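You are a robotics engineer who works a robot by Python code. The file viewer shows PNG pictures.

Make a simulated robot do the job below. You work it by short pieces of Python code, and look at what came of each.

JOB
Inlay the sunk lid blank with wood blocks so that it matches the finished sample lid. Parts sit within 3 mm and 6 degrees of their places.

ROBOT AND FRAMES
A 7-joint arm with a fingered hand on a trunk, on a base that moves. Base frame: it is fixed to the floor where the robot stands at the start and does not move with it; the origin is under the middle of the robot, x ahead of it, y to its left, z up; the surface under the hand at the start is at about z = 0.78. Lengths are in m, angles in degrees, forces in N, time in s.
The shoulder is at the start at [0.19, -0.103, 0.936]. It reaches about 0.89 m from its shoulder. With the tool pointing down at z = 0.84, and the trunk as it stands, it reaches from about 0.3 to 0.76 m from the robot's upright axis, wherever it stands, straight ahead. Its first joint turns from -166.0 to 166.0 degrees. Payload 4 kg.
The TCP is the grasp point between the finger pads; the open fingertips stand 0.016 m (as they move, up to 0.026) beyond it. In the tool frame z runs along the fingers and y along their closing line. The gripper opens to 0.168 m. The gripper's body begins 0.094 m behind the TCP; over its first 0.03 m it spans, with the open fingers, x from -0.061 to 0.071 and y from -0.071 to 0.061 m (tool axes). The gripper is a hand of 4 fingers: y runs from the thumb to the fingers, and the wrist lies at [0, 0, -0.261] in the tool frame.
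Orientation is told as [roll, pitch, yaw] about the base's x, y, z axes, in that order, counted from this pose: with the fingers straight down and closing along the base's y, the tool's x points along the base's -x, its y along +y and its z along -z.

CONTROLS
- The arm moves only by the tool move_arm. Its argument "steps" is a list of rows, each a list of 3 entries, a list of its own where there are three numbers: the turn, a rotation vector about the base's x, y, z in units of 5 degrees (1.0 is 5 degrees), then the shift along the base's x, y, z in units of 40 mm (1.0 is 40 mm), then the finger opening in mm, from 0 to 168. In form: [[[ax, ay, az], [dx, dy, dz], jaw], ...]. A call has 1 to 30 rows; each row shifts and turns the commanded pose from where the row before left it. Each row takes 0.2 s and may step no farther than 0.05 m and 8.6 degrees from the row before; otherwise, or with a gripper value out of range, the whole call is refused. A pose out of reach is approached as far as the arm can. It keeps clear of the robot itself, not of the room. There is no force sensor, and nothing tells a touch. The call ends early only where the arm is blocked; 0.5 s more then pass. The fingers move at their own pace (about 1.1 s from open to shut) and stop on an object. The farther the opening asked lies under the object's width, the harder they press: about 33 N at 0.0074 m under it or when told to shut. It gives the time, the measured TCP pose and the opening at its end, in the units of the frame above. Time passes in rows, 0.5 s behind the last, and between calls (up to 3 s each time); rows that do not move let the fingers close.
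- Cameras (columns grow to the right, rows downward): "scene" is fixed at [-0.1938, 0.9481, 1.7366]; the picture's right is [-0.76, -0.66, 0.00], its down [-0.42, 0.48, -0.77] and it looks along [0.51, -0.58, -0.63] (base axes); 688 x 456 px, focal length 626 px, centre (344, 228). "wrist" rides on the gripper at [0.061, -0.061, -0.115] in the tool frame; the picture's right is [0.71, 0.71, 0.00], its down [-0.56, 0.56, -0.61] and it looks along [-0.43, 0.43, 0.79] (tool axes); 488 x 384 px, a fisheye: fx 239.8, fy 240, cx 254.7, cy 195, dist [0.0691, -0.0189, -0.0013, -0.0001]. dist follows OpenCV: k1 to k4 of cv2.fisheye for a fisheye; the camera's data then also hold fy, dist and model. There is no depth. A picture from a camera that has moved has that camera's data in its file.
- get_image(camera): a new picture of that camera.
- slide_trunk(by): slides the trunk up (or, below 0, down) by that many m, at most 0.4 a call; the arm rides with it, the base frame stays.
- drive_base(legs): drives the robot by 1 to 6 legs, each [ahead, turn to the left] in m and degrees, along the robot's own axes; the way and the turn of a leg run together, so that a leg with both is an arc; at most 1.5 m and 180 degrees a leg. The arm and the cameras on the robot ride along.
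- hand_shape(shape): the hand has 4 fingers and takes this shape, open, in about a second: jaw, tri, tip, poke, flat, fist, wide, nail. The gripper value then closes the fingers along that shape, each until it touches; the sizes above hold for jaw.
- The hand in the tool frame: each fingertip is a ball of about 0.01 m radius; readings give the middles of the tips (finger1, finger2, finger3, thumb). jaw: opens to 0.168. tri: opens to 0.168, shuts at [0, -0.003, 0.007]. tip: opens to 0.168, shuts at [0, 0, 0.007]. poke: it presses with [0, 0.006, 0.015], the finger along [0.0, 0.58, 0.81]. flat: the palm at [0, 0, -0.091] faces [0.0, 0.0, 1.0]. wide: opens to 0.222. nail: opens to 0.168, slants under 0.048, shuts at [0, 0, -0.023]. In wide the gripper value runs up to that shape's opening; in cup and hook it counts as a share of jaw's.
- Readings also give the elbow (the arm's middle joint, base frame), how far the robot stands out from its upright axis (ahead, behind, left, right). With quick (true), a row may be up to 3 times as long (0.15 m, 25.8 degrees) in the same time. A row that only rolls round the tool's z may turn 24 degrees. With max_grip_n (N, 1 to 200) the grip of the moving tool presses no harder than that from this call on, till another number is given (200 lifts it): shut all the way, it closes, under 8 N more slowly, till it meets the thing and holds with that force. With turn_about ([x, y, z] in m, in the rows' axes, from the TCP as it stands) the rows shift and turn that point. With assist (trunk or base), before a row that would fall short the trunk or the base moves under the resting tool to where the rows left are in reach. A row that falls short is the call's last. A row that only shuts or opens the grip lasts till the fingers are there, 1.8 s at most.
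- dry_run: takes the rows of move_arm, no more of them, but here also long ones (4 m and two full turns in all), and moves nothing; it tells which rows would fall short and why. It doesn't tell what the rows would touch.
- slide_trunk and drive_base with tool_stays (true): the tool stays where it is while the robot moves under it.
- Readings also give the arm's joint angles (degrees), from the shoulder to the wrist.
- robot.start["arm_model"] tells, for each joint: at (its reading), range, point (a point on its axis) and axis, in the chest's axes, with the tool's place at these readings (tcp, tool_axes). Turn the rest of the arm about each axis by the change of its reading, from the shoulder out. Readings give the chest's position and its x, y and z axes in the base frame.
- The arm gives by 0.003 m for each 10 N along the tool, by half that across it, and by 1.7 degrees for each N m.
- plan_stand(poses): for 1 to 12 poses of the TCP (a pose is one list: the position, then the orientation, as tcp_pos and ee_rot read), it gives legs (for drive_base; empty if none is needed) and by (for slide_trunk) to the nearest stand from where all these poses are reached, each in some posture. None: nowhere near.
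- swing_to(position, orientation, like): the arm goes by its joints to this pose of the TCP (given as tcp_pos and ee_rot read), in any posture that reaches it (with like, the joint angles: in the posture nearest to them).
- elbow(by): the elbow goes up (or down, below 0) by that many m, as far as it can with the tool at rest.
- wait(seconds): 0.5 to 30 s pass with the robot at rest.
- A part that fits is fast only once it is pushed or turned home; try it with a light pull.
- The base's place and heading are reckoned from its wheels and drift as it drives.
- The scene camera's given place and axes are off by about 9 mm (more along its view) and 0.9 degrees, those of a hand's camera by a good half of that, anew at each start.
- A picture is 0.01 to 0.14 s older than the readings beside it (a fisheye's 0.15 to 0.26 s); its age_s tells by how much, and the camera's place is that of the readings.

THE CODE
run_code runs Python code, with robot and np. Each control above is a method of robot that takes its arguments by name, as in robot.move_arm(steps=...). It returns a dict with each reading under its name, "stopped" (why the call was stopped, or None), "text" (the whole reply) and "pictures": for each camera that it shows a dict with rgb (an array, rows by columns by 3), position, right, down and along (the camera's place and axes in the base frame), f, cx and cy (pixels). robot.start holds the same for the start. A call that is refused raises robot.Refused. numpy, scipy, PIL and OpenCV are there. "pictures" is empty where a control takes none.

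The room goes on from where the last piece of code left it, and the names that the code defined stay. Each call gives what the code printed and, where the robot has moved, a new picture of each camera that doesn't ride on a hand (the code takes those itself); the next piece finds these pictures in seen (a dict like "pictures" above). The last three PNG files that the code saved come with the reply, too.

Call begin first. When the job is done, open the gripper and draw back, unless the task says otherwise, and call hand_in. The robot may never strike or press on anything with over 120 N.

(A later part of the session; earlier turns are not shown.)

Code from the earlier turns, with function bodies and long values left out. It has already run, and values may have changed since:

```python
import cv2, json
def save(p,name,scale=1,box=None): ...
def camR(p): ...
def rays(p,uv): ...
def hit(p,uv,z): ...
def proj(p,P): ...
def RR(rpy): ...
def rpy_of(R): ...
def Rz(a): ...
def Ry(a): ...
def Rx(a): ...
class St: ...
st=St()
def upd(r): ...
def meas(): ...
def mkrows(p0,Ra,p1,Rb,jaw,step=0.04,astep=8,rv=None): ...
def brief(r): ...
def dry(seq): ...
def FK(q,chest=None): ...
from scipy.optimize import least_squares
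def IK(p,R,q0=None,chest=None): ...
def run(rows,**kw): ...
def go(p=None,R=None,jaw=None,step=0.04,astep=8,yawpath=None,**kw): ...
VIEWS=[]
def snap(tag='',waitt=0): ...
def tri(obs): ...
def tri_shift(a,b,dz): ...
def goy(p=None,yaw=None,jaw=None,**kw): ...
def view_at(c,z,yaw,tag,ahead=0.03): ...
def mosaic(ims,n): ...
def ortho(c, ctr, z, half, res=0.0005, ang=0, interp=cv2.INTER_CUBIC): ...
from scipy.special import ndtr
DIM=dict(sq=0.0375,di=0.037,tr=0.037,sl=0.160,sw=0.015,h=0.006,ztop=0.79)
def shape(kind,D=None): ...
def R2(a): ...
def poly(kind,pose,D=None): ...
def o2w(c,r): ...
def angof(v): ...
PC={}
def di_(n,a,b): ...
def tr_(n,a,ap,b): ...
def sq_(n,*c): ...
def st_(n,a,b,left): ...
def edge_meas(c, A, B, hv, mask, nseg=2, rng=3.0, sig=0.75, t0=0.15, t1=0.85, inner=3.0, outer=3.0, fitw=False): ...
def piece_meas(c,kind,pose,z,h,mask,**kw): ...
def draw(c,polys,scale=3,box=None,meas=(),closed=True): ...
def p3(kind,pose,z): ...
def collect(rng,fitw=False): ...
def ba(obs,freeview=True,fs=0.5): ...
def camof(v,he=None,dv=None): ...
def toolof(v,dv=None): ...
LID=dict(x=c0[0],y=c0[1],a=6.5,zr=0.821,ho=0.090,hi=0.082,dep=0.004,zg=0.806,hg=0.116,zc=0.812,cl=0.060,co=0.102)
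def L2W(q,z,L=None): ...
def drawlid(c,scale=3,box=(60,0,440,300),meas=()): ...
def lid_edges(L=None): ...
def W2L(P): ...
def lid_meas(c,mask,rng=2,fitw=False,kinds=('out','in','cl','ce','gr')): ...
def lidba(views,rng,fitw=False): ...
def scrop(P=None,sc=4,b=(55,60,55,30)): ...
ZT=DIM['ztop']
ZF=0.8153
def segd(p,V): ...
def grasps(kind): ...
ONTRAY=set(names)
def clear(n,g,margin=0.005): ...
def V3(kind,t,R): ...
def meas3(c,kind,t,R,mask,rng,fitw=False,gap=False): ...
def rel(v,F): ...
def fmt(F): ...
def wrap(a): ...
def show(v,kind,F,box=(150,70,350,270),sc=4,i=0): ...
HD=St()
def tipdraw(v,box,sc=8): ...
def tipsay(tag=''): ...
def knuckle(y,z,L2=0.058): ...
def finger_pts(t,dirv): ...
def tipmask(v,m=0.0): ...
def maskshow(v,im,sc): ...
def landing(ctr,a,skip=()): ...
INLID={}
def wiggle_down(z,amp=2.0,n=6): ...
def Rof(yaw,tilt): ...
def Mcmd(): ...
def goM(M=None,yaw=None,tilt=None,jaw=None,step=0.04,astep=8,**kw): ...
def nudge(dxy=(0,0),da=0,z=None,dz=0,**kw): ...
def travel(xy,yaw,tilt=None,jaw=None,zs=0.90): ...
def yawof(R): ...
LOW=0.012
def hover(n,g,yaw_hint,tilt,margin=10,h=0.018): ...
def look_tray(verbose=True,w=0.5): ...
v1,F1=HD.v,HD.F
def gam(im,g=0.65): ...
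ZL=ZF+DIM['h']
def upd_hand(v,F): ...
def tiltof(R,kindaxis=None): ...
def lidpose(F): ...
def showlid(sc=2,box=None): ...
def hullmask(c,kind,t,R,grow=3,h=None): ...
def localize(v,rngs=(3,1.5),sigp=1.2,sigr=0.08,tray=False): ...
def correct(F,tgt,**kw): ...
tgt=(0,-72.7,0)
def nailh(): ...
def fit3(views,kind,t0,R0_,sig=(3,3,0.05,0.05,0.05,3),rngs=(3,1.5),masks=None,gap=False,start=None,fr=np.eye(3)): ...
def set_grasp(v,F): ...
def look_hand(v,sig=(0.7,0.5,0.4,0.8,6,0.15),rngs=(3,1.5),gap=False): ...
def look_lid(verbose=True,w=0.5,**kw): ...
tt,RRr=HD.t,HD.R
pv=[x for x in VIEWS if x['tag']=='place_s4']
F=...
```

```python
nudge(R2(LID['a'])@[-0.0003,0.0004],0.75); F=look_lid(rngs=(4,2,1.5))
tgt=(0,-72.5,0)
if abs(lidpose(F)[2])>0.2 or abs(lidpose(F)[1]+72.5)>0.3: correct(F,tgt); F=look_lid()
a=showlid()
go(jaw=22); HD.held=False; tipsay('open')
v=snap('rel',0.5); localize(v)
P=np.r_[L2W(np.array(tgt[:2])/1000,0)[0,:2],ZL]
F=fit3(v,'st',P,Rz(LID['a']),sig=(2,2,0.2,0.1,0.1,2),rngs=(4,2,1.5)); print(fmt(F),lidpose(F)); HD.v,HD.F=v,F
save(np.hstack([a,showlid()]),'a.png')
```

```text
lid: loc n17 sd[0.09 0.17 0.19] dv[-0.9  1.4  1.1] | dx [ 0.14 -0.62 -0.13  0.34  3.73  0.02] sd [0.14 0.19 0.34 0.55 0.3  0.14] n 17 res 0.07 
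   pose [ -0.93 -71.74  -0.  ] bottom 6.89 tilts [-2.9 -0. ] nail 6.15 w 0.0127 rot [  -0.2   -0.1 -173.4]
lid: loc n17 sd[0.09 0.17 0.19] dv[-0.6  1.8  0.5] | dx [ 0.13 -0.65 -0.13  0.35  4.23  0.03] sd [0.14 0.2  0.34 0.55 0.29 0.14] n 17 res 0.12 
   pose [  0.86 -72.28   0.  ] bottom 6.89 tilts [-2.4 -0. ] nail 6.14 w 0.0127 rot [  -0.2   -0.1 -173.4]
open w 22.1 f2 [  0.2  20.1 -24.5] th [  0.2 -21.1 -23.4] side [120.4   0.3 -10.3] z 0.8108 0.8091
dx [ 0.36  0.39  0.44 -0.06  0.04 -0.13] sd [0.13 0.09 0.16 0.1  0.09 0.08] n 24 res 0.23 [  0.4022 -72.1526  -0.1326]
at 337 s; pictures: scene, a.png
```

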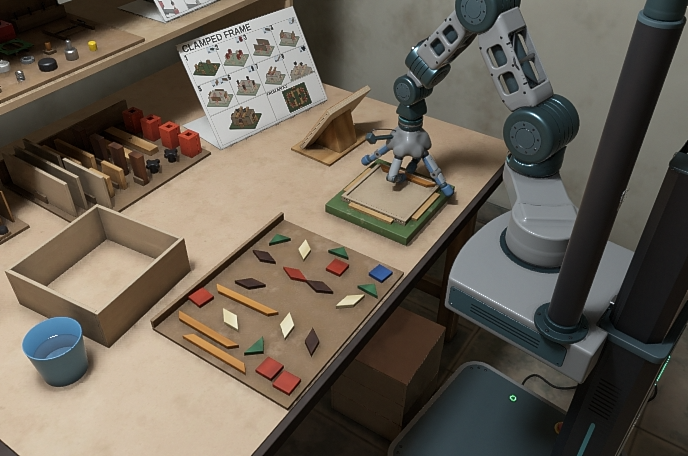

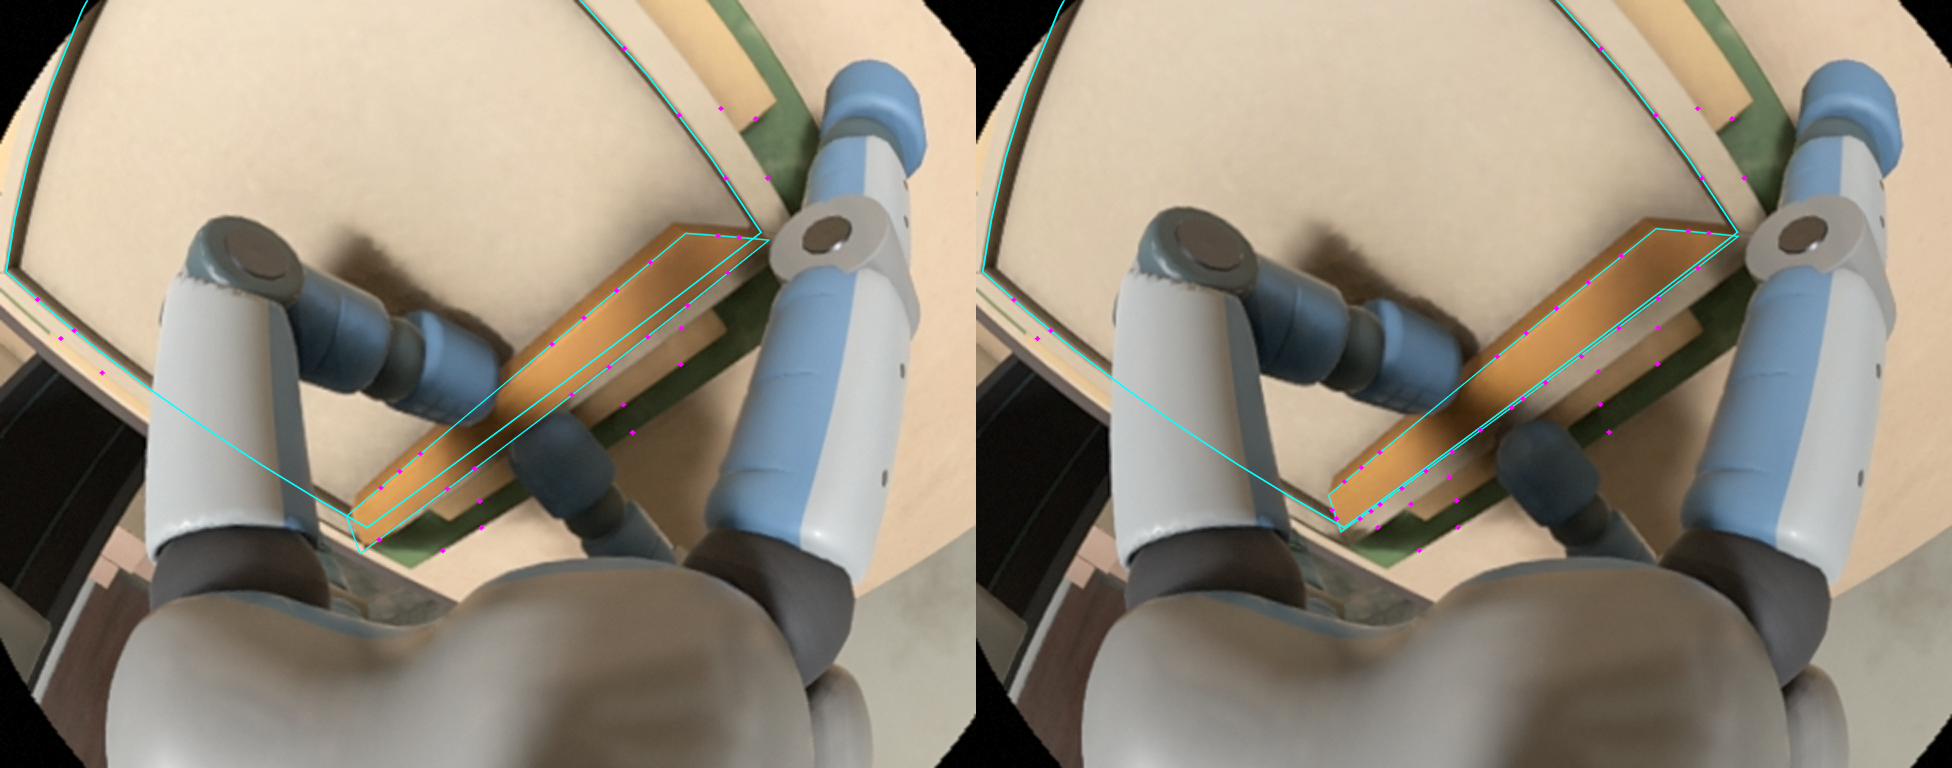

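```python
INLID['s4']=['st',F['pose'].copy()]
def gap_meas(c,A,B,hv,mask,nseg=2,rng=3.0,sig=0.75,t0=0.15,t1=0.85,inner=3.0,outer=3.0,fitw=False):
    # edge of a top face with an unknown (dark or side-coloured) band beyond it
    img=c.get('f32')
    if img is None: img=c['f32']=c['rgb'].astype(np.float32)
    out=[]; d=B-A; L=np.linalg.norm(d); up=-hv/np.linalg.norm(hv); n3=np.cross(d/L,up)
    for k in range(nseg):
        ts=t0+(t1-t0)*(k+np.linspace(0.05,0.95,9))/nseg
        P=A+ts[:,None]*d; u=proj(c,P); tg=proj(c,P+d/L*1e-4)-u; tg/=np.linalg.norm(tg,axis=1,keepdims=True)
        m=np.stack([tg[:,1],-tg[:,0]],1); m*=np.sign(np.sum(m*(proj(c,P+n3*1e-4)-u),1))[:,None]
        w=float(np.mean(np.sum((proj(c,P+hv)-u)*m,1)))
        s=np.arange(-rng-inner,rng+outer+1.5,0.33); X=u[:,None,:]+s[None,:,None]*m[:,None,:]; xi=np.round(X).astype(int)
        if xi[...,0].min()<0 or xi[...,1].min()<0 or xi[...,0].max()>=img.shape[1] or xi[...,1].max()>=img.shape[0]: continue
        if mask is not None and mask[xi[...,1],xi[...,0]].any(): continue
        pr=cv2.remap(img,X[...,0].astype(np.float32),X[...,1].astype(np.float32),cv2.INTER_CUBIC).mean(0)
        ds=np.arange(-rng,rng+0.01,0.1); best=None; pv=np.array([0.45,-1,0]); E=[]
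        for wv in (0.0,0.5,1,1.5,2,3,4.5):
            F1=ndtr((s[None]-ds[:,None])/sig); F2=ndtr((s[None]-ds[:,None]-wv)/sig); Bs=np.stack([1-F1,F1-F2,F2],-1)
            G=np.einsum('dsi,dsj->dij',Bs,Bs)+1.0*np.outer(pv,pv); co=np.linalg.solve(G,np.einsum('dsi,sc->dic',Bs,pr))
            E.append(((pr[None]-Bs@co)**2).sum((1,2))+1.0*((pv@co)**2).sum(-1))
        e=np.min(E,0); i=int(np.argmin(e))
        if i==0 or i==len(ds)-1: continue
        s2=e[i]/len(s)*3+10; wgt=np.exp(-(e-e[i])/s2/2); wgt/=wgt.sum(); dl=wgt@ds; sd=np.sqrt(wgt@(ds-dl)**2+0.01)
        out.append(dict(t=ts[4],u=u[4]+dl*m[4],m=m[4],d=dl,w=w,sd=sd))
    return out
def lidortho(v,z=None,half=0.095,res=0.0002): return ortho(camof(v),(LID['x'],LID['y']),ZL if z is None else z,half,res,ang=LID['a'])
def drawortho(im,half=0.095,res=0.0002,only=None):
    im=im.copy()
    for n,(k,po) in INLID.items():
        if only and n not in only: continue
        q=W2L(poly(k,po)); uv=np.c_[(half-q[:,1])/res,(half-q[:,0])/res]
        cv2.polylines(im,[np.round(uv*16).astype(np.int32)],True,(0,255,255),1,cv2.LINE_AA,4)
    return im
SV=[]
def survey(yaws=(-173.3-45,-173.3+135),z=0.90,only=None,rngs=(3,2,1.2),sigz=0.15,ahead=0.015,overlay=True):
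    SV.clear(); HD.held=False
    M=Mcmd(); goM([M[0],M[1],max(M[2],0.87)],step=0.015)
    for y in sorted(yaws,key=lambda y:abs(y-st.yaw)):
        az=np.radians(y+45); goM([LID['x']-ahead*np.cos(az),LID['y']-ahead*np.sin(az),z-st.mz],y,0,jaw=168)
        v=snap('survey',0.7); localize(v); SV.append(v)
    refit(only,rngs,sigz,overlay)
def refit(only=None,rngs=(3,2,1.2),sigz=0.15,overlay=True):
    for n,(k,po) in INLID.items():
        if only and n not in only: continue
        F=fit3(SV,k,np.r_[po[:2],ZL],Rz(po[2]),sig=(3,3,sigz,0.1,0.1,3),rngs=rngs,gap=True); INLID[n][1]=F['pose']
        print(n,np.round(lidpose(F),2),'dz %.2f sd'%F['x'][2],np.round(F['sd'][[0,1,5]],2),'n',F['n'],'res %.2f'%F['res'], '' if n not in TGT else 'off %s'%np.round(offnom(n),2))
    ims=[lidortho(v) for v in SV[:2]]
    save(mosaic([drawortho(ims[0]) if overlay else ims[0]]+ims[1:],2),'s.png')
TGT={}
survey(sigz=1.0)
```

```text
s4 [  0.29 -72.02   0.09] dz 0.43 sd [0.17 0.13 0.08] n 43 res 0.18
at 346 s; pictures: scene, s.png
```

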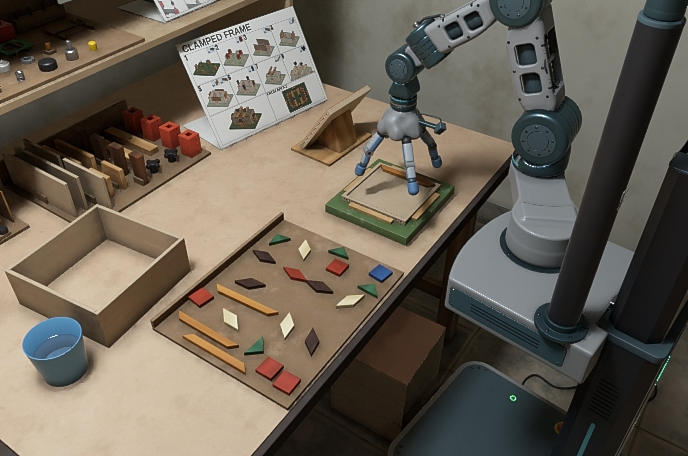

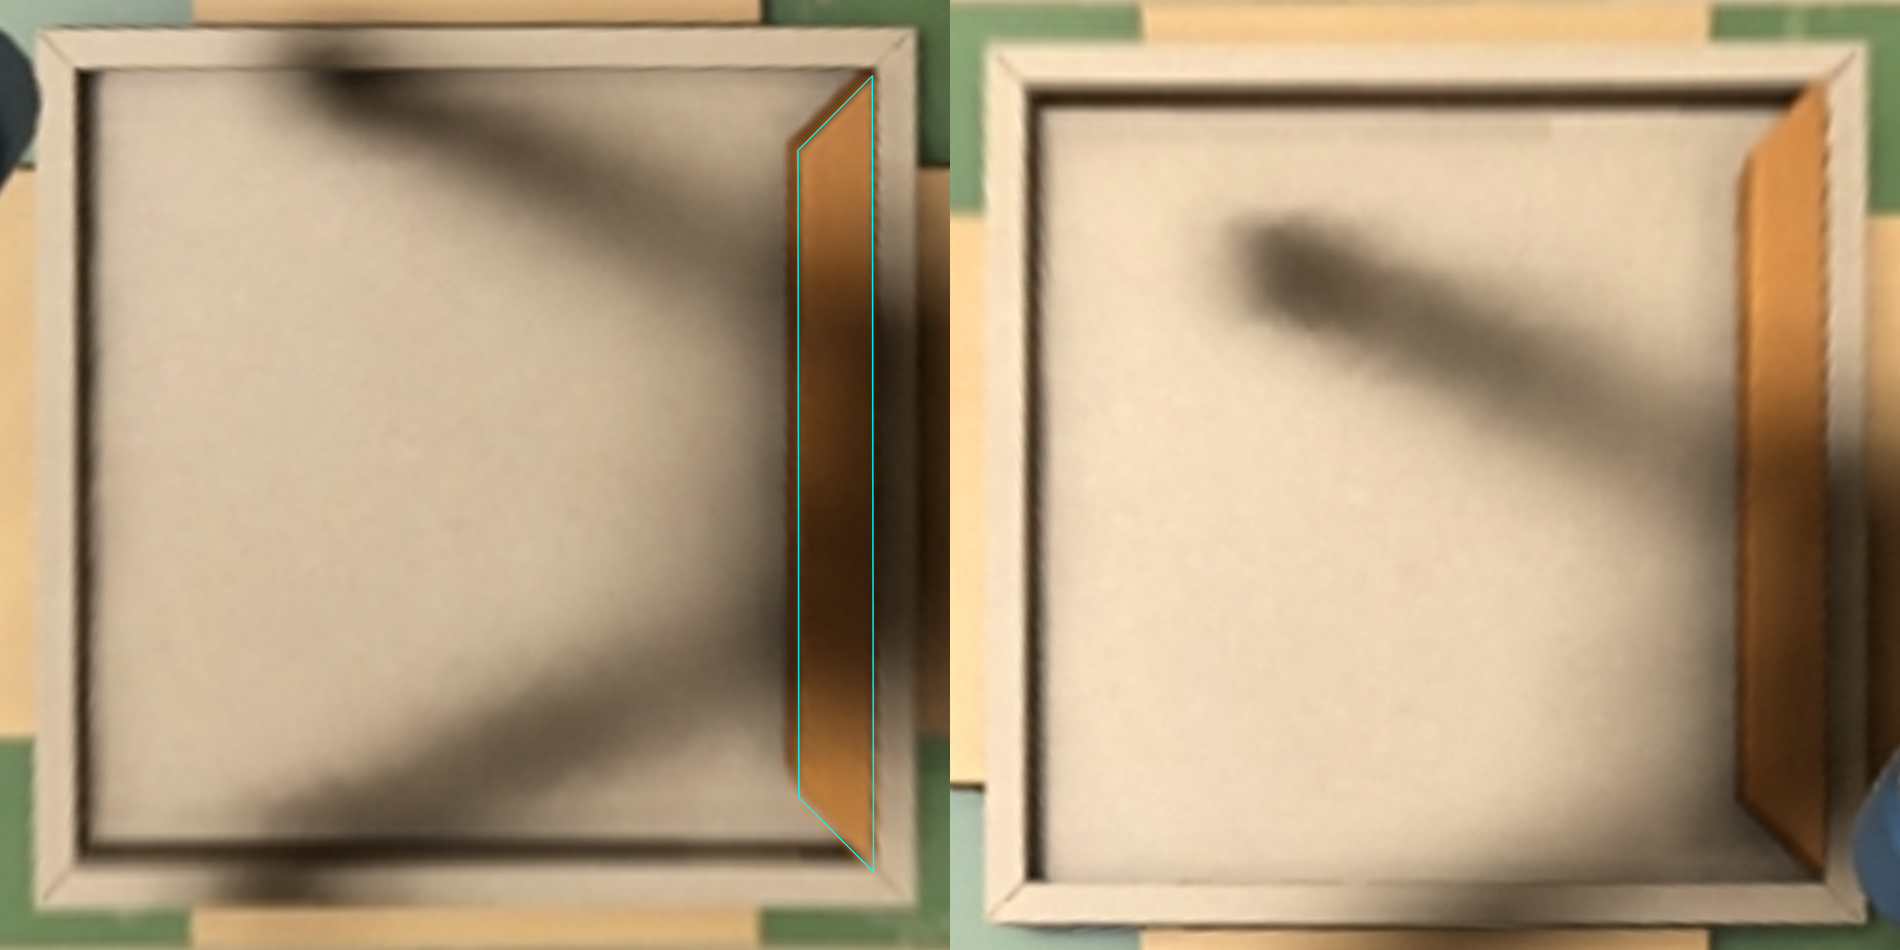

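```python
ZL=0.8247
A_=0.038; SH=A_*(1+np.sqrt(.5))
NOM={}
def setshape(sh,jaw):
    Mz=Mcmd()
    upd(robot.hand_shape(shape=sh)); st.shape=sh; st.mz={'nail':-0.0233,'tip':0.0065,'poke':0.007,'jaw':0.0065}[sh]; go(jaw=jaw)
setshape('tip',26); LOWT=0.0126  # lowest point under the tip middle, tip shape
def look_piece(n,z,kind,pose,sig=(2,2,0.2,0.1,0.1,2),rngs=(3,2,1.3),lid=True,w=0.5,gap=False):
    v=snap('see_'+n,w)
    if lid: localize(v)
    F=fit3(v,kind,np.r_[pose[:2],z],Rz(pose[2]),sig=sig,rngs=rngs,gap=gap); HD.v,HD.F,HD.kind=v,F,kind
    p,R=toolof(v); HD.M=p+R@[0,0,st.mz]
    return F
po=INLID['s4'][1]
travel(po[:2],LID['a']-90,0,zs=0.88); nudge(z=ZL+LOWT+0.004,step=0.02)
F=look_piece('s4',ZL,*INLID['s4']); print(lidpose(F),W2L(HD.M)*1000,(HD.M[2]-ZL-LOWT)*1000)
nudge(F['t'][:2]-HD.M[:2]); nudge(dz=-(HD.M[2]-ZL-LOWT)-0.001,step=0.002)
F=look_piece('s4',ZL,*INLID['s4']); print(lidpose(F),W2L(HD.M)*1000,(HD.M[2]-ZL-LOWT)*1000); tipsay()
for i in range(3):
    nudge(R2(LID['a'])@[0,-0.001]); F=look_piece('s4',ZL,*INLID['s4']); INLID['s4'][1]=F['pose']; print(lidpose(F),W2L(HD.M)*1000,(HD.M[2]-ZL-LOWT)*1000,HD.v['rot']); tipsay()
save(showlid(),'a.png')
nudge(dz=0.005,step=0.003); F=look_piece('s4',ZL,*INLID['s4']); INLID['s4'][1]=F['pose']; print(lidpose(F))
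```

```text
[  0.9253 -72.052   -0.1731] [[ -2.1609 -72.3438]] 5.128272329833095
[  1.0925 -72.245   -0.2324] [[  1.6919 -71.8319]] 0.25382505282695034
 w 28.8 f2 [ 0.2 22.1  5.6] th [ -0.3 -20.6   5.2] side [120.1   0.1  -8.6] z 0.8436 0.8417
[  1.2116 -72.2919  -0.1648] [[  2.3588 -72.4098]] 0.16566636980469562 [ -0.2   0.1 -83.3]
 w 28.8 f2 [ 0.2 22.1  5.6] th [ -0.2 -21.9   6. ] side [120.1   0.1  -8.6] z 0.8448 0.8417
[  1.0894 -72.501   -0.1711] [[  2.0461 -73.5138]] -0.11436865443320565 [ -0.1   0.1 -83.3]
 w 28.8 f2 [ 0.2 22.1  5.6] th [  0.2 -21.3   6.3] side [120.1   0.1  -8.6] z 0.8439 0.8417
[  1.0468 -72.5997  -0.1288] [[  1.92   -74.7018]] -0.15453562893580353 [ -0.1   0.1 -83.3]
 w 28.8 f2 [ 0.2 22.1  5.6] th [  0.2 -21.3   6.3] side [120.1   0.1  -8.6] z 0.8446 0.8417
[  1.0827 -72.6025  -0.1405]
at 360 s; pictures: scene, a.png
```

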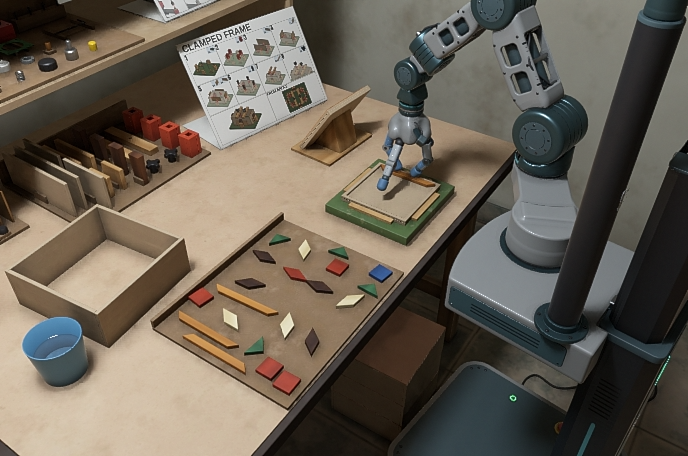

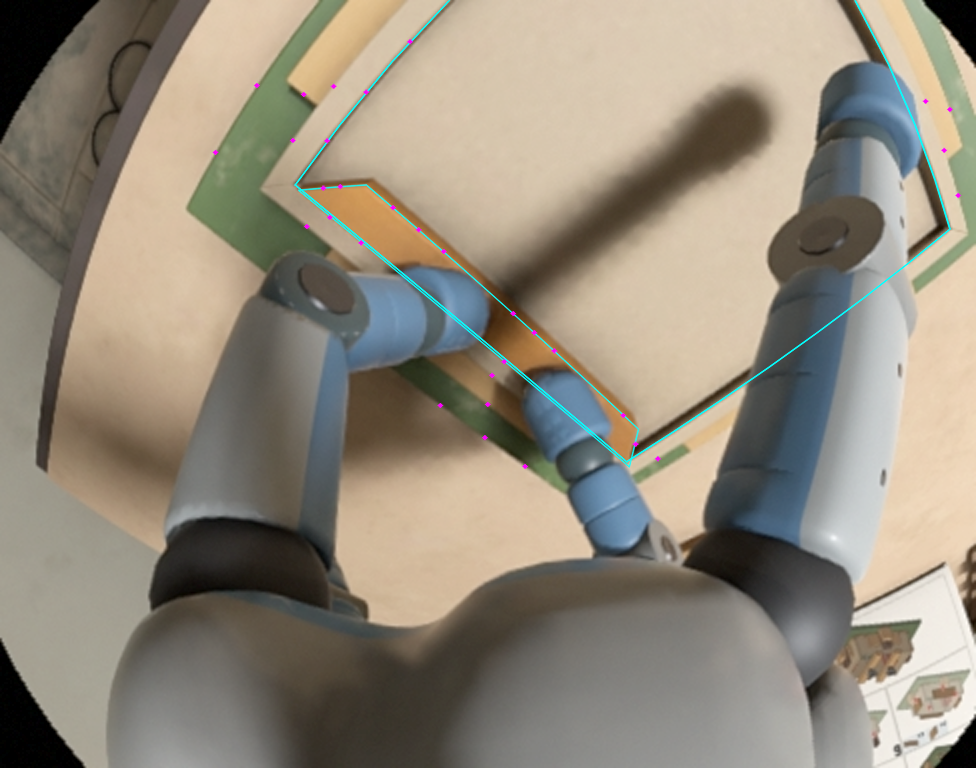

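```python
ZFT=ZT-0.009
def see(n,**kw):
    F=look_piece(n,ZT,*PC[n],lid=False,sig=kw.pop('sig',(3,3,0.3,0.1,0.1,4)),**kw); PC[n][1]=np.r_[F['pose'][:2],PC[n][1][2]+wrap(F['pose'][2]-PC[n][1][2])]
    print(n,np.round(PC[n][1]*[1000,1000,1],1),'M',np.round(HD.M[:2]*1000,1),'tip over top %.2f'%((HD.M[2]-F['t'][2]-LOWT)*1000),'n',F['n'],'res %.2f'%F['res'],'w',st.r['gripper_width'])
    return F
po=PC['c1'][1]
travel(po[:2],po[2]-90-180,0,jaw=12,zs=0.88); nudge(z=ZT+LOWT+0.004,step=0.02); F=see('c1')
nudge(F['t'][:2]-HD.M[:2]); nudge(z=ZT+LOWT-0.0012,step=0.002); F=see('c1'); tipsay()
for i in range(3):
    nudge([0,0.002]); F=see('c1',rngs=(5,3,1.5))
for i in range(2):
    nudge([-0.002,0]); F=see('c1',rngs=(5,3,1.5))
tipsay(); save(gam(show(HD.v,'di',F,(130,70,370,280),4)),'a.png')
nudge(dz=0.006,step=0.003); F=see('c1')
```

```text
c1 [567.9 199.1 129. ] M [566.5 197.5] tip over top 4.53 n 6 res 0.17 w 0.014
c1 [567.7 199.  133.7] M [568.2 199. ] tip over top -0.74 n 3 res 0.12 w 0.014
 w 14.0 f2 [ 0.2 14.4  4.5] th [  0.4 -13.9   5.6] side [117.9  -0.4  -8.2] z 0.8151 0.8136
c1 [567.8 199.1 135. ] M [568.2 200.8] tip over top -0.23 n 2 res 0.04 w 0.014
c1 [567.6 199.  135. ] M [568.1 202.2] tip over top -0.71 n 1 res 0.00 w 0.0139
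c1 [567.1 198.8 135. ] M [567.9 204.8] tip over top -0.53 n 1 res 0.01 w 0.0139
c1 [567.4 198.9 135. ] M [565.9 204.7] tip over top -0.59 n 1 res 0.00 w 0.0139
c1 [566.7 199.5 134.9] M [564.1 204.5] tip over top -0.46 n 2 res 0.01 w 0.0139
 w 13.9 f2 [ 0.2 14.4  4.5] th [ -0.9 -13.1   4.3] side [117.9  -0.4  -8.2] z 0.816 0.8136
c1 [566.9 199.6 136.4] M [563.9 204.8] tip over top 4.81 n 3 res 0.03 w 0.0126
at 373 s; pictures: scene, a.png
```

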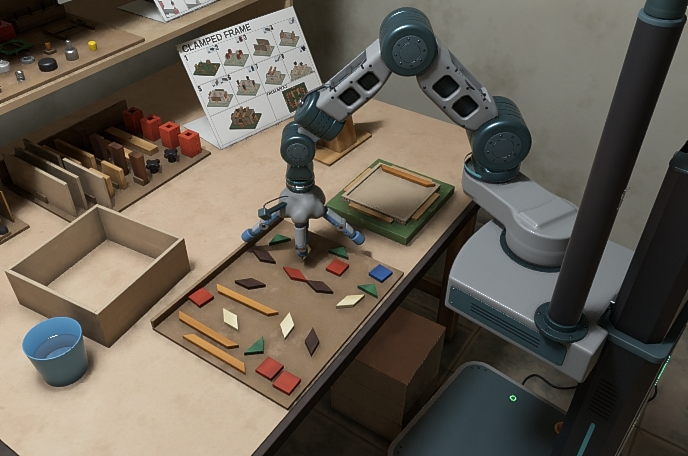

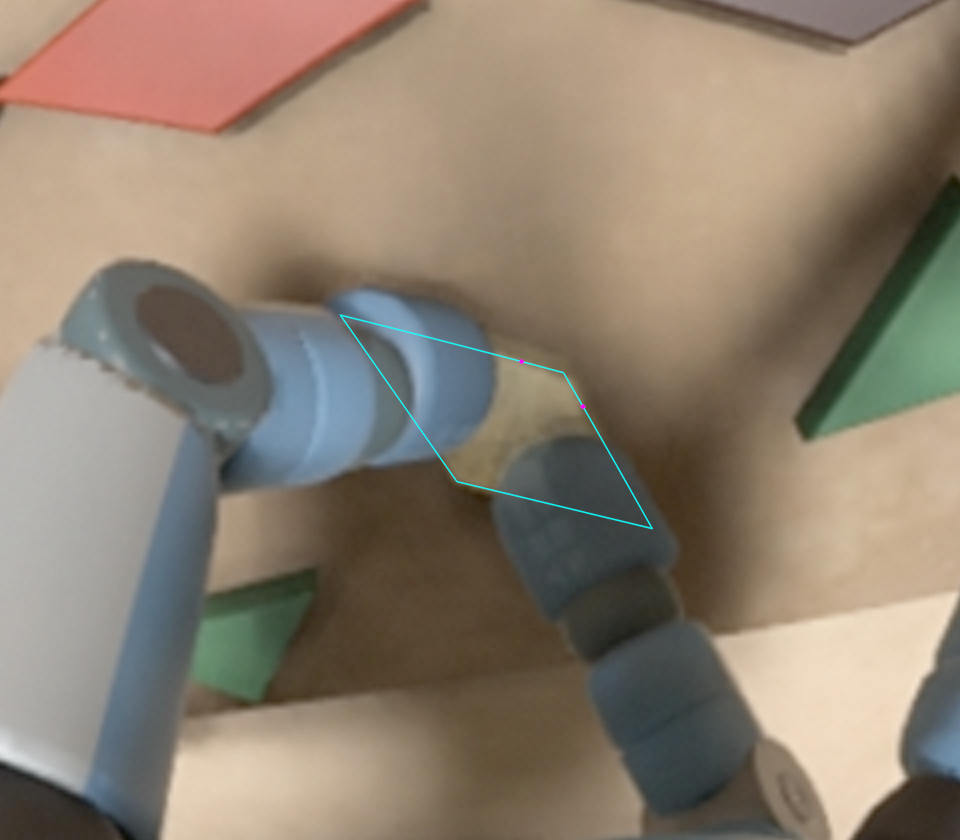

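```python
nudge(dz=0.03,jaw=100); PC['c1'][1]=np.array([0.566,0.202,129.]); F=see('c1',rngs=(7,4,2,1.5)); save(gam(show(HD.v,'di',F,(130,30,370,280),4)),'a.png')
```

```text
c1 [567.4 198.6 129. ] M [564.3 204.3] tip over top 35.57 n 20 res 0.10 w 0.0993
at 374 s; pictures: scene, a.png
```

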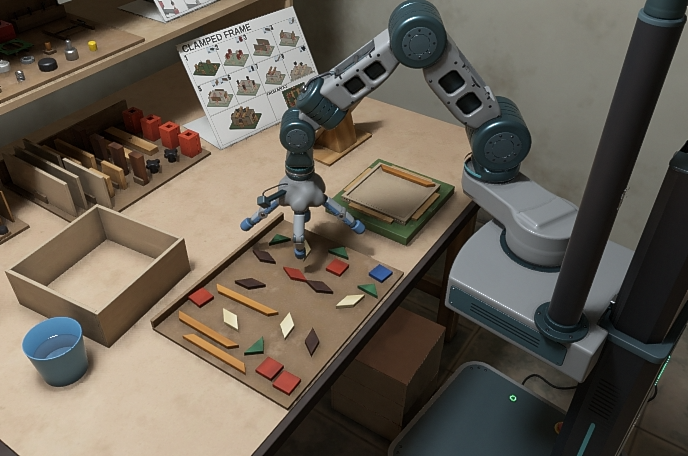

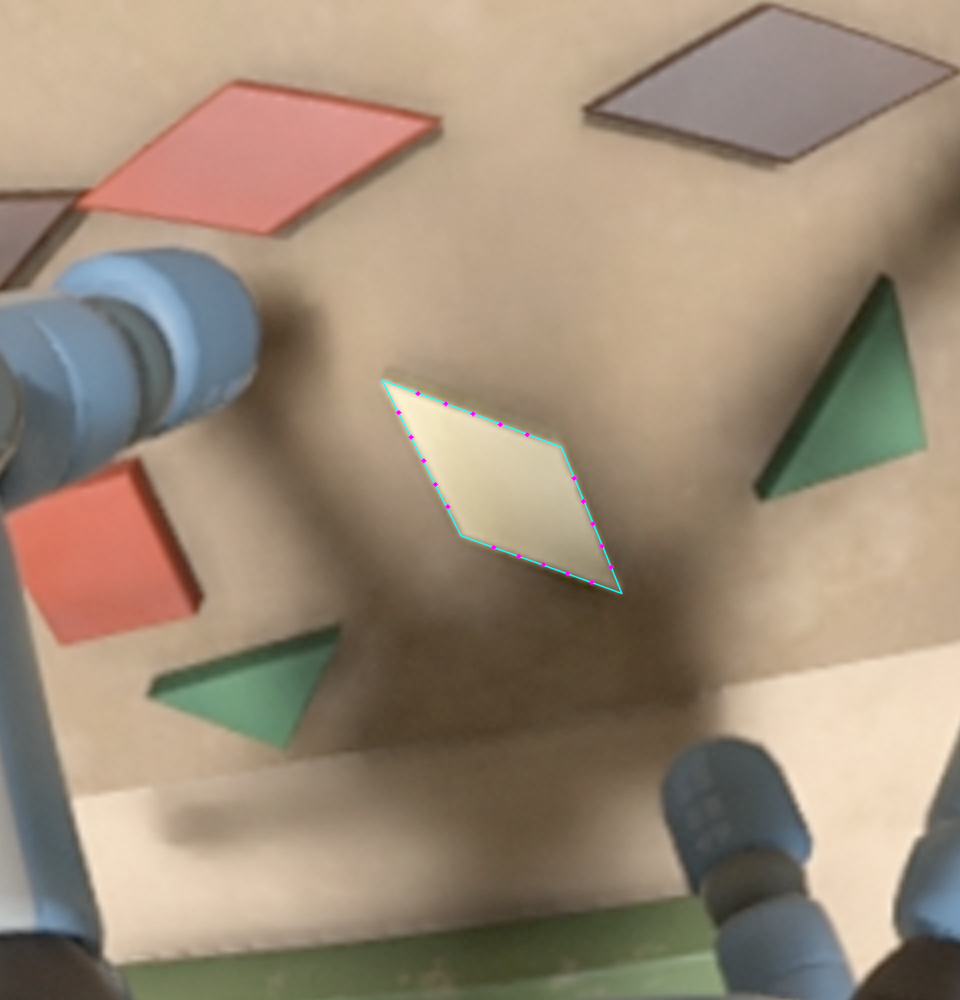

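```python
LOW=LOWT
def hover(n,g,yaw_hint,tilt,margin=10,h=0.016,zs=0.88):
    kind,pose=PC[n]; ctr=pose[:2]+R2(pose[2])@np.array(g[0]); yaw=pose[2]+g[1]-90; yaw=yaw_hint+wrap(yaw-yaw_hint)
    HD.n=n; HD.kind=kind; HD.g=g; HD.open=min(g[2]*1000+margin,48); HD.held=False
    travel(ctr,yaw,tilt,HD.open,zs=zs); z=ZT-DIM['h']+LOW+h; goM(np.r_[ctr,z+0.012]); goM(np.r_[ctr,z])
g=grasps('di')[0]; hover('c1',g,-73,0,zs=0.85); e,ea=look_tray(); nudge(e,ea); nudge(z=ZT-0.0095+LOW,step=0.006); e,ea=look_tray(); tipsay()
r=go(jaw=0,max_grip_n=1.5); tipsay('closed'); e,ea=look_tray(w=1); tipsay('closed'); set_grasp(HD.v,HD.F); print(HD.t0*1000)
bx=(160,90,350,270); ims=[show(HD.v,'di',HD.F,bx,3)]
nudge([0,0.006],step=0.003); v=snap('drag',0.5); F=look_hand(v); print(fmt(F)); tipsay('drag'); ims.append(show(v,'di',F,bx,3))
nudge(dz=0.004,step=0.002); v=snap('lift',1.5); F=look_hand(v); print(fmt(F)); tipsay('lift'); ims.append(show(v,'di',F,bx,3))
save(gam(mosaic(ims,3)),'a.png')
```

```text
tray dx [-0.45 -0.45 -0.64 -0.   -0.   -0.24] sd [0.19 0.12 0.34 0.05 0.05 0.15] n 18 res 0.12 | err [ 0.44 -0.21] 0.05 depth -7.84 cmd -7.00 read-cmd 0.6 rot [  0.1   0.2 106.2]
tray dx [-0.78 -0.28 -0.65 -0.   -0.   -0.2 ] sd [0.19 0.12 0.31 0.05 0.05 0.15] n 19 res 0.12 | err [-0.56  0.32] 0.09 depth 8.39 cmd 9.50 read-cmd 1.5 rot [  0.1   0.2 106.2]
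 w 35.9 f2 [-0.1 27.5  7. ] th [  0.  -28.3   6.2] side [124.5  -0.4 -13.5] z 0.8068 0.8053
closed w 23.7 f2 [ 0.2 21.4  6.9] th [  0.2 -20.9   6.3] side [120.9   0.5 -10.5] z 0.8066 0.8053
tray dx [-0.65 -0.38 -0.16 -0.   -0.   -0.16] sd [0.21 0.13 0.32 0.05 0.05 0.14] n 14 res 0.09 | err [-0.42  0.24] 0.12 depth 8.90 cmd 9.50 read-cmd 1.4 rot [  0.1   0.2 106.2]
closed w 23.7 f2 [ 0.2 21.4  6.9] th [  0.2 -20.9   6.3] side [118.6  -0.5  -8.2] z 0.8067 0.8053
[-0.3635  0.3294 10.1976]
dx [ 0.08  0.08 -0.13  0.12  0.23  0.08] sd [0.16 0.16 0.32 0.78 0.77 0.13] n 14 res 0.08
drag w 23.7 f2 [ 0.2 21.4  6.9] th [  0.2 -20.9   6.3] side [118.6  -0.5  -8.2] z 0.8067 0.8053
dx [-0.16 -0.21 -0.06  0.04  0.38  0.  ] sd [0.16 0.16 0.32 0.77 0.77 0.13] n 14 res 0.11
lift w 23.7 f2 [ 0.2 21.4  6.9] th [  0.2 -20.9   6.3] side [118.6  -0.5  -8.2] z 0.8105 0.8093
at 391 s; pictures: scene, a.png
```

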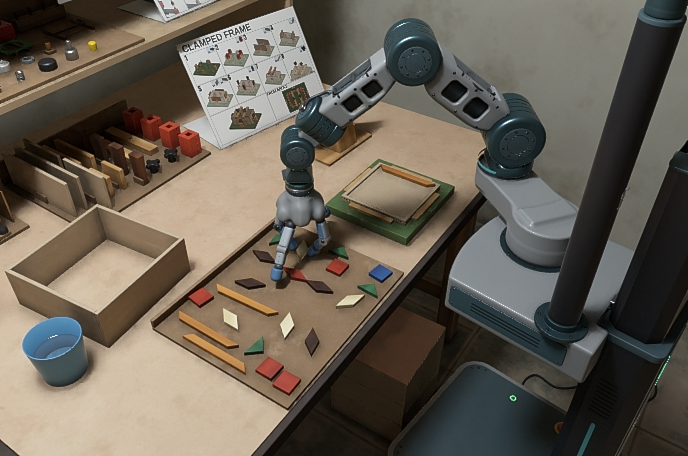

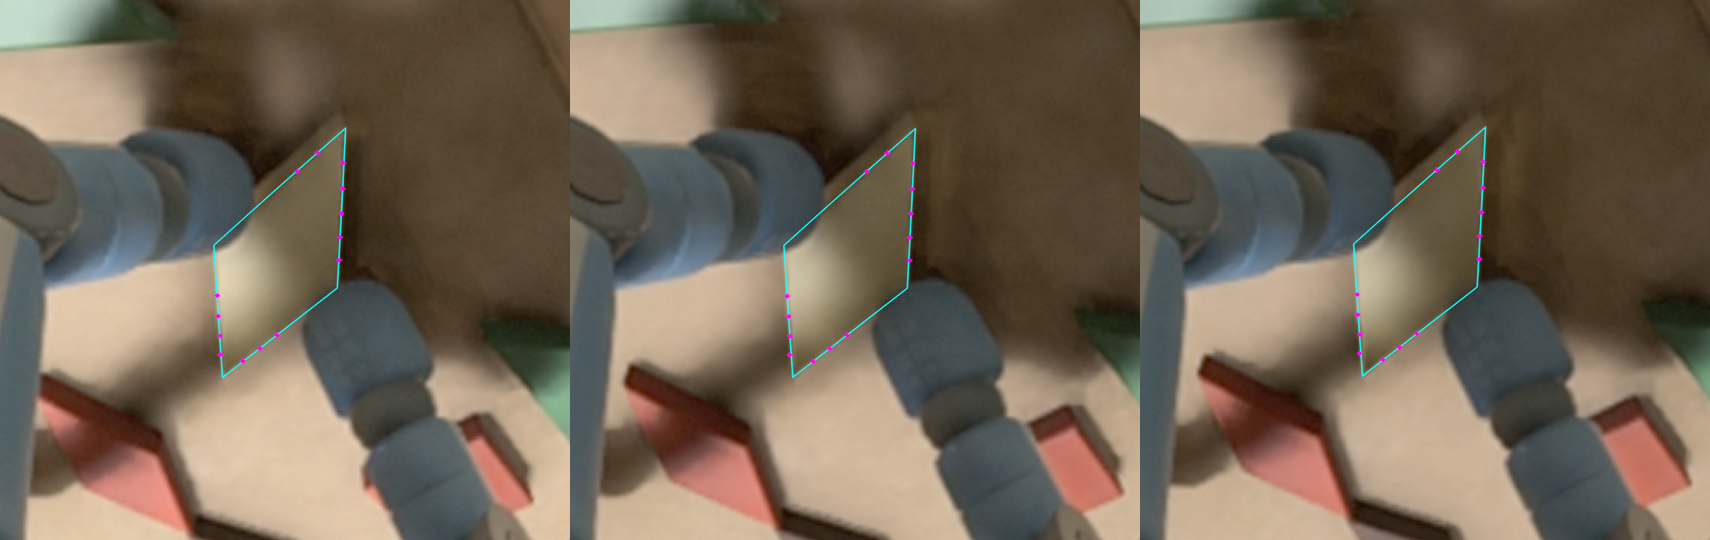

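```python
nudge(dz=0.008,step=0.004)
v=snap('lift',8); F=look_hand(v); print(fmt(F)); tipsay('wait')
for i in range(2):
    nudge([0.0,-0.03],15); nudge([0,0.03],-15)
v=snap('lift',1); F=look_hand(v); print(fmt(F)); tipsay('shake')
save(gam(show(v,'di',F,bx,4)),'a.png')
```

```text
dx [-0.24 -0.27 -0.01 -0.07  0.56 -0.02] sd [0.17 0.16 0.33 0.77 0.78 0.13] n 14 res 0.15
wait w 23.7 f2 [ 0.2 21.4  6.9] th [  0.2 -20.9   6.3] side [118.6  -0.5  -8.2] z 0.8181 0.8173
dx [-0.21 -0.28 -0.05 -0.05  0.5  -0.  ] sd [0.17 0.16 0.32 0.77 0.77 0.13] n 14 res 0.13
shake w 23.7 f2 [ 0.2 21.4  6.9] th [  0.2 -20.9   6.3] side [118.6  -0.5  -8.2] z 0.8179 0.8173
at 404 s; pictures: scene, a.png
```

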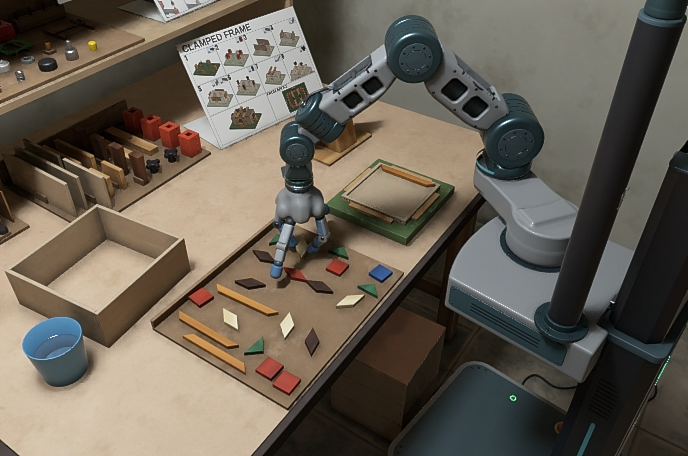

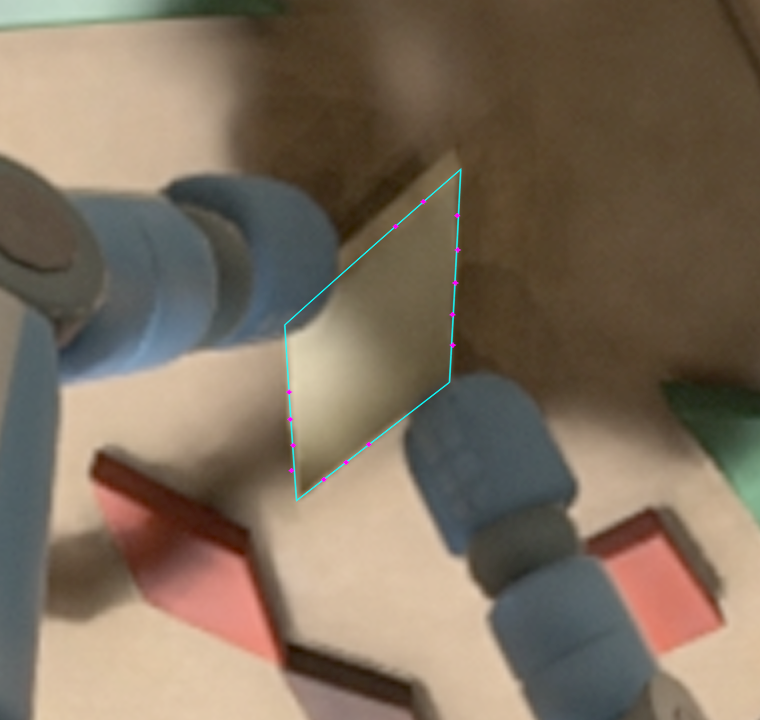

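```python
def putdown_tray(n):
    nudge(z=ZT-0.009+LOW+0.004,step=0.01); nudge(z=ZT-0.0085+LOW,step=0.003); v=snap('down',0.5); F=look_hand(v)
    PC[n][1]=F['pose'].copy(); go(jaw=HD.open); HD.held=False; upd(robot.wait(seconds=0.5)); nudge(dz=0.02,step=0.01); see(n)
putdown_tray('c1')
def pick(n,g,yaw_hint,margin=9,force=1.5,zs=0.86,lift=0.012,tol=0.0006,depth=0.0098):
    hover(n,g,yaw_hint,0,margin,zs=zs); e,ea=look_tray(); PC[n][1]=HD.F['pose'].copy(); nudge(e,ea)
    nudge(z=ZT-0.0065+LOW,step=0.007)
    for i in range(4):
        e,ea=look_tray()
        if np.linalg.norm(e)<tol and abs(ea)<0.4: break
        nudge(e*0.7,ea*0.8)
    nudge(z=ZT-depth+LOW); 
    go(jaw=0,max_grip_n=force); e,ea=look_tray(w=1); tipsay('closed'); set_grasp(HD.v,HD.F); print('in hand',np.round(HD.t0*1000,2))
    bx=(130,50,390,290); ims=[show(HD.v,HD.kind,HD.F,bx,3)]; w0=st.r['gripper_width']
    nudge(dz=lift,step=0.004); v=snap('lift',1.5); F=look_hand(v); print('lifted',fmt(F)); tipsay('lifted'); ims.append(show(v,HD.kind,F,bx,3))
    save(gam(mosaic(ims,2)),'a.png'); HD.v,HD.F=v,F
    ok=abs(st.r['gripper_width']-w0)<0.002 and F['res']<0.3 and F['n']>=6 and abs(F['x'][2])<0.6
    if ok: ONTRAY.discard(n); upd_hand(v,F)
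    print('OK' if ok else 'CHECK'); return ok
pick('s1',grasps('st')[1],-170)
```

```text
c1 [567.6 204.9 129.1] M [567.6 204.2] tip over top 12.08 n 18 res 0.10 w 0.0353
tray dx [-1.22 -1.36  1.   -0.01  0.01  0.04] sd [0.13 0.1  0.23 0.05 0.05 0.06] n 23 res 0.06 | err [-1.15  1.91] 0.15 depth -8.45 cmd -7.00 read-cmd 2.4 rot [   0.1   -0.1 -170.2]
tray dx [-1.93 -0.83  0.36 -0.    0.   -0.14] sd [0.51 0.3  0.48 0.05 0.05 0.12] n 17 res 0.25 | err [-1.99 -3.47] 0.02 depth 6.10 cmd 6.50 read-cmd 2.5 rot [   0.1   -0.1 -170.2]
tray dx [ 1.94  0.93 -0.16 -0.   -0.   -2.32] sd [0.22 0.13 0.28 0.05 0.05 0.11] n 16 res 0.47 | err [2.95 0.77] -2.16 depth 5.94 cmd 6.50 read-cmd 1.3 rot [   0.1   -0.1 -170.2]
tray dx [-1.58 -0.73  0.17 -0.    0.   -0.27] sd [0.51 0.29 0.48 0.05 0.05 0.12] n 12 res 0.09 | err [-2.25 -1.39] 1.49 depth 6.08 cmd 6.50 read-cmd 1.9 rot [   0.1    0.1 -171.8]
tray dx [ 0.11  1.91 -0.33 -0.   -0.01 -0.05] sd [0.13 0.11 0.24 0.05 0.05 0.06] n 22 res 0.10 | err [0.82 1.67] 0.61 depth 5.77 cmd 6.50 read-cmd 1.3 rot [   0.2    0.  -170.7]
tray dx [-0.35  1.25  0.07 -0.    0.   -0.08] sd [0.15 0.2  0.41 0.05 0.05 0.06] n 17 res 0.06 | err [-0.13 -0.32] 0.08 depth 9.47 cmd 9.80 read-cmd 1.3 rot [   0.1    0.  -170.2]
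closed w 11.9 f2 [ 0.1 16.3  6.8] th [ -0.3 -14.3   6.9] side [119.4   0.3  -8.5] z 0.8063 0.805
in hand [-0.18  0.29  9.63]
lifted dx [-0.03 -0.3   0.09  0.73  0.02  0.02] sd [0.14 0.18 0.36 0.61 0.31 0.15] n 16 res 0.08
lifted w 11.9 f2 [ 0.1 16.3  6.8] th [ -0.3 -14.3   6.9] side [119.4   0.3  -8.5] z 0.8174 0.817
OK
at 430 s; pictures: scene, a.png
```

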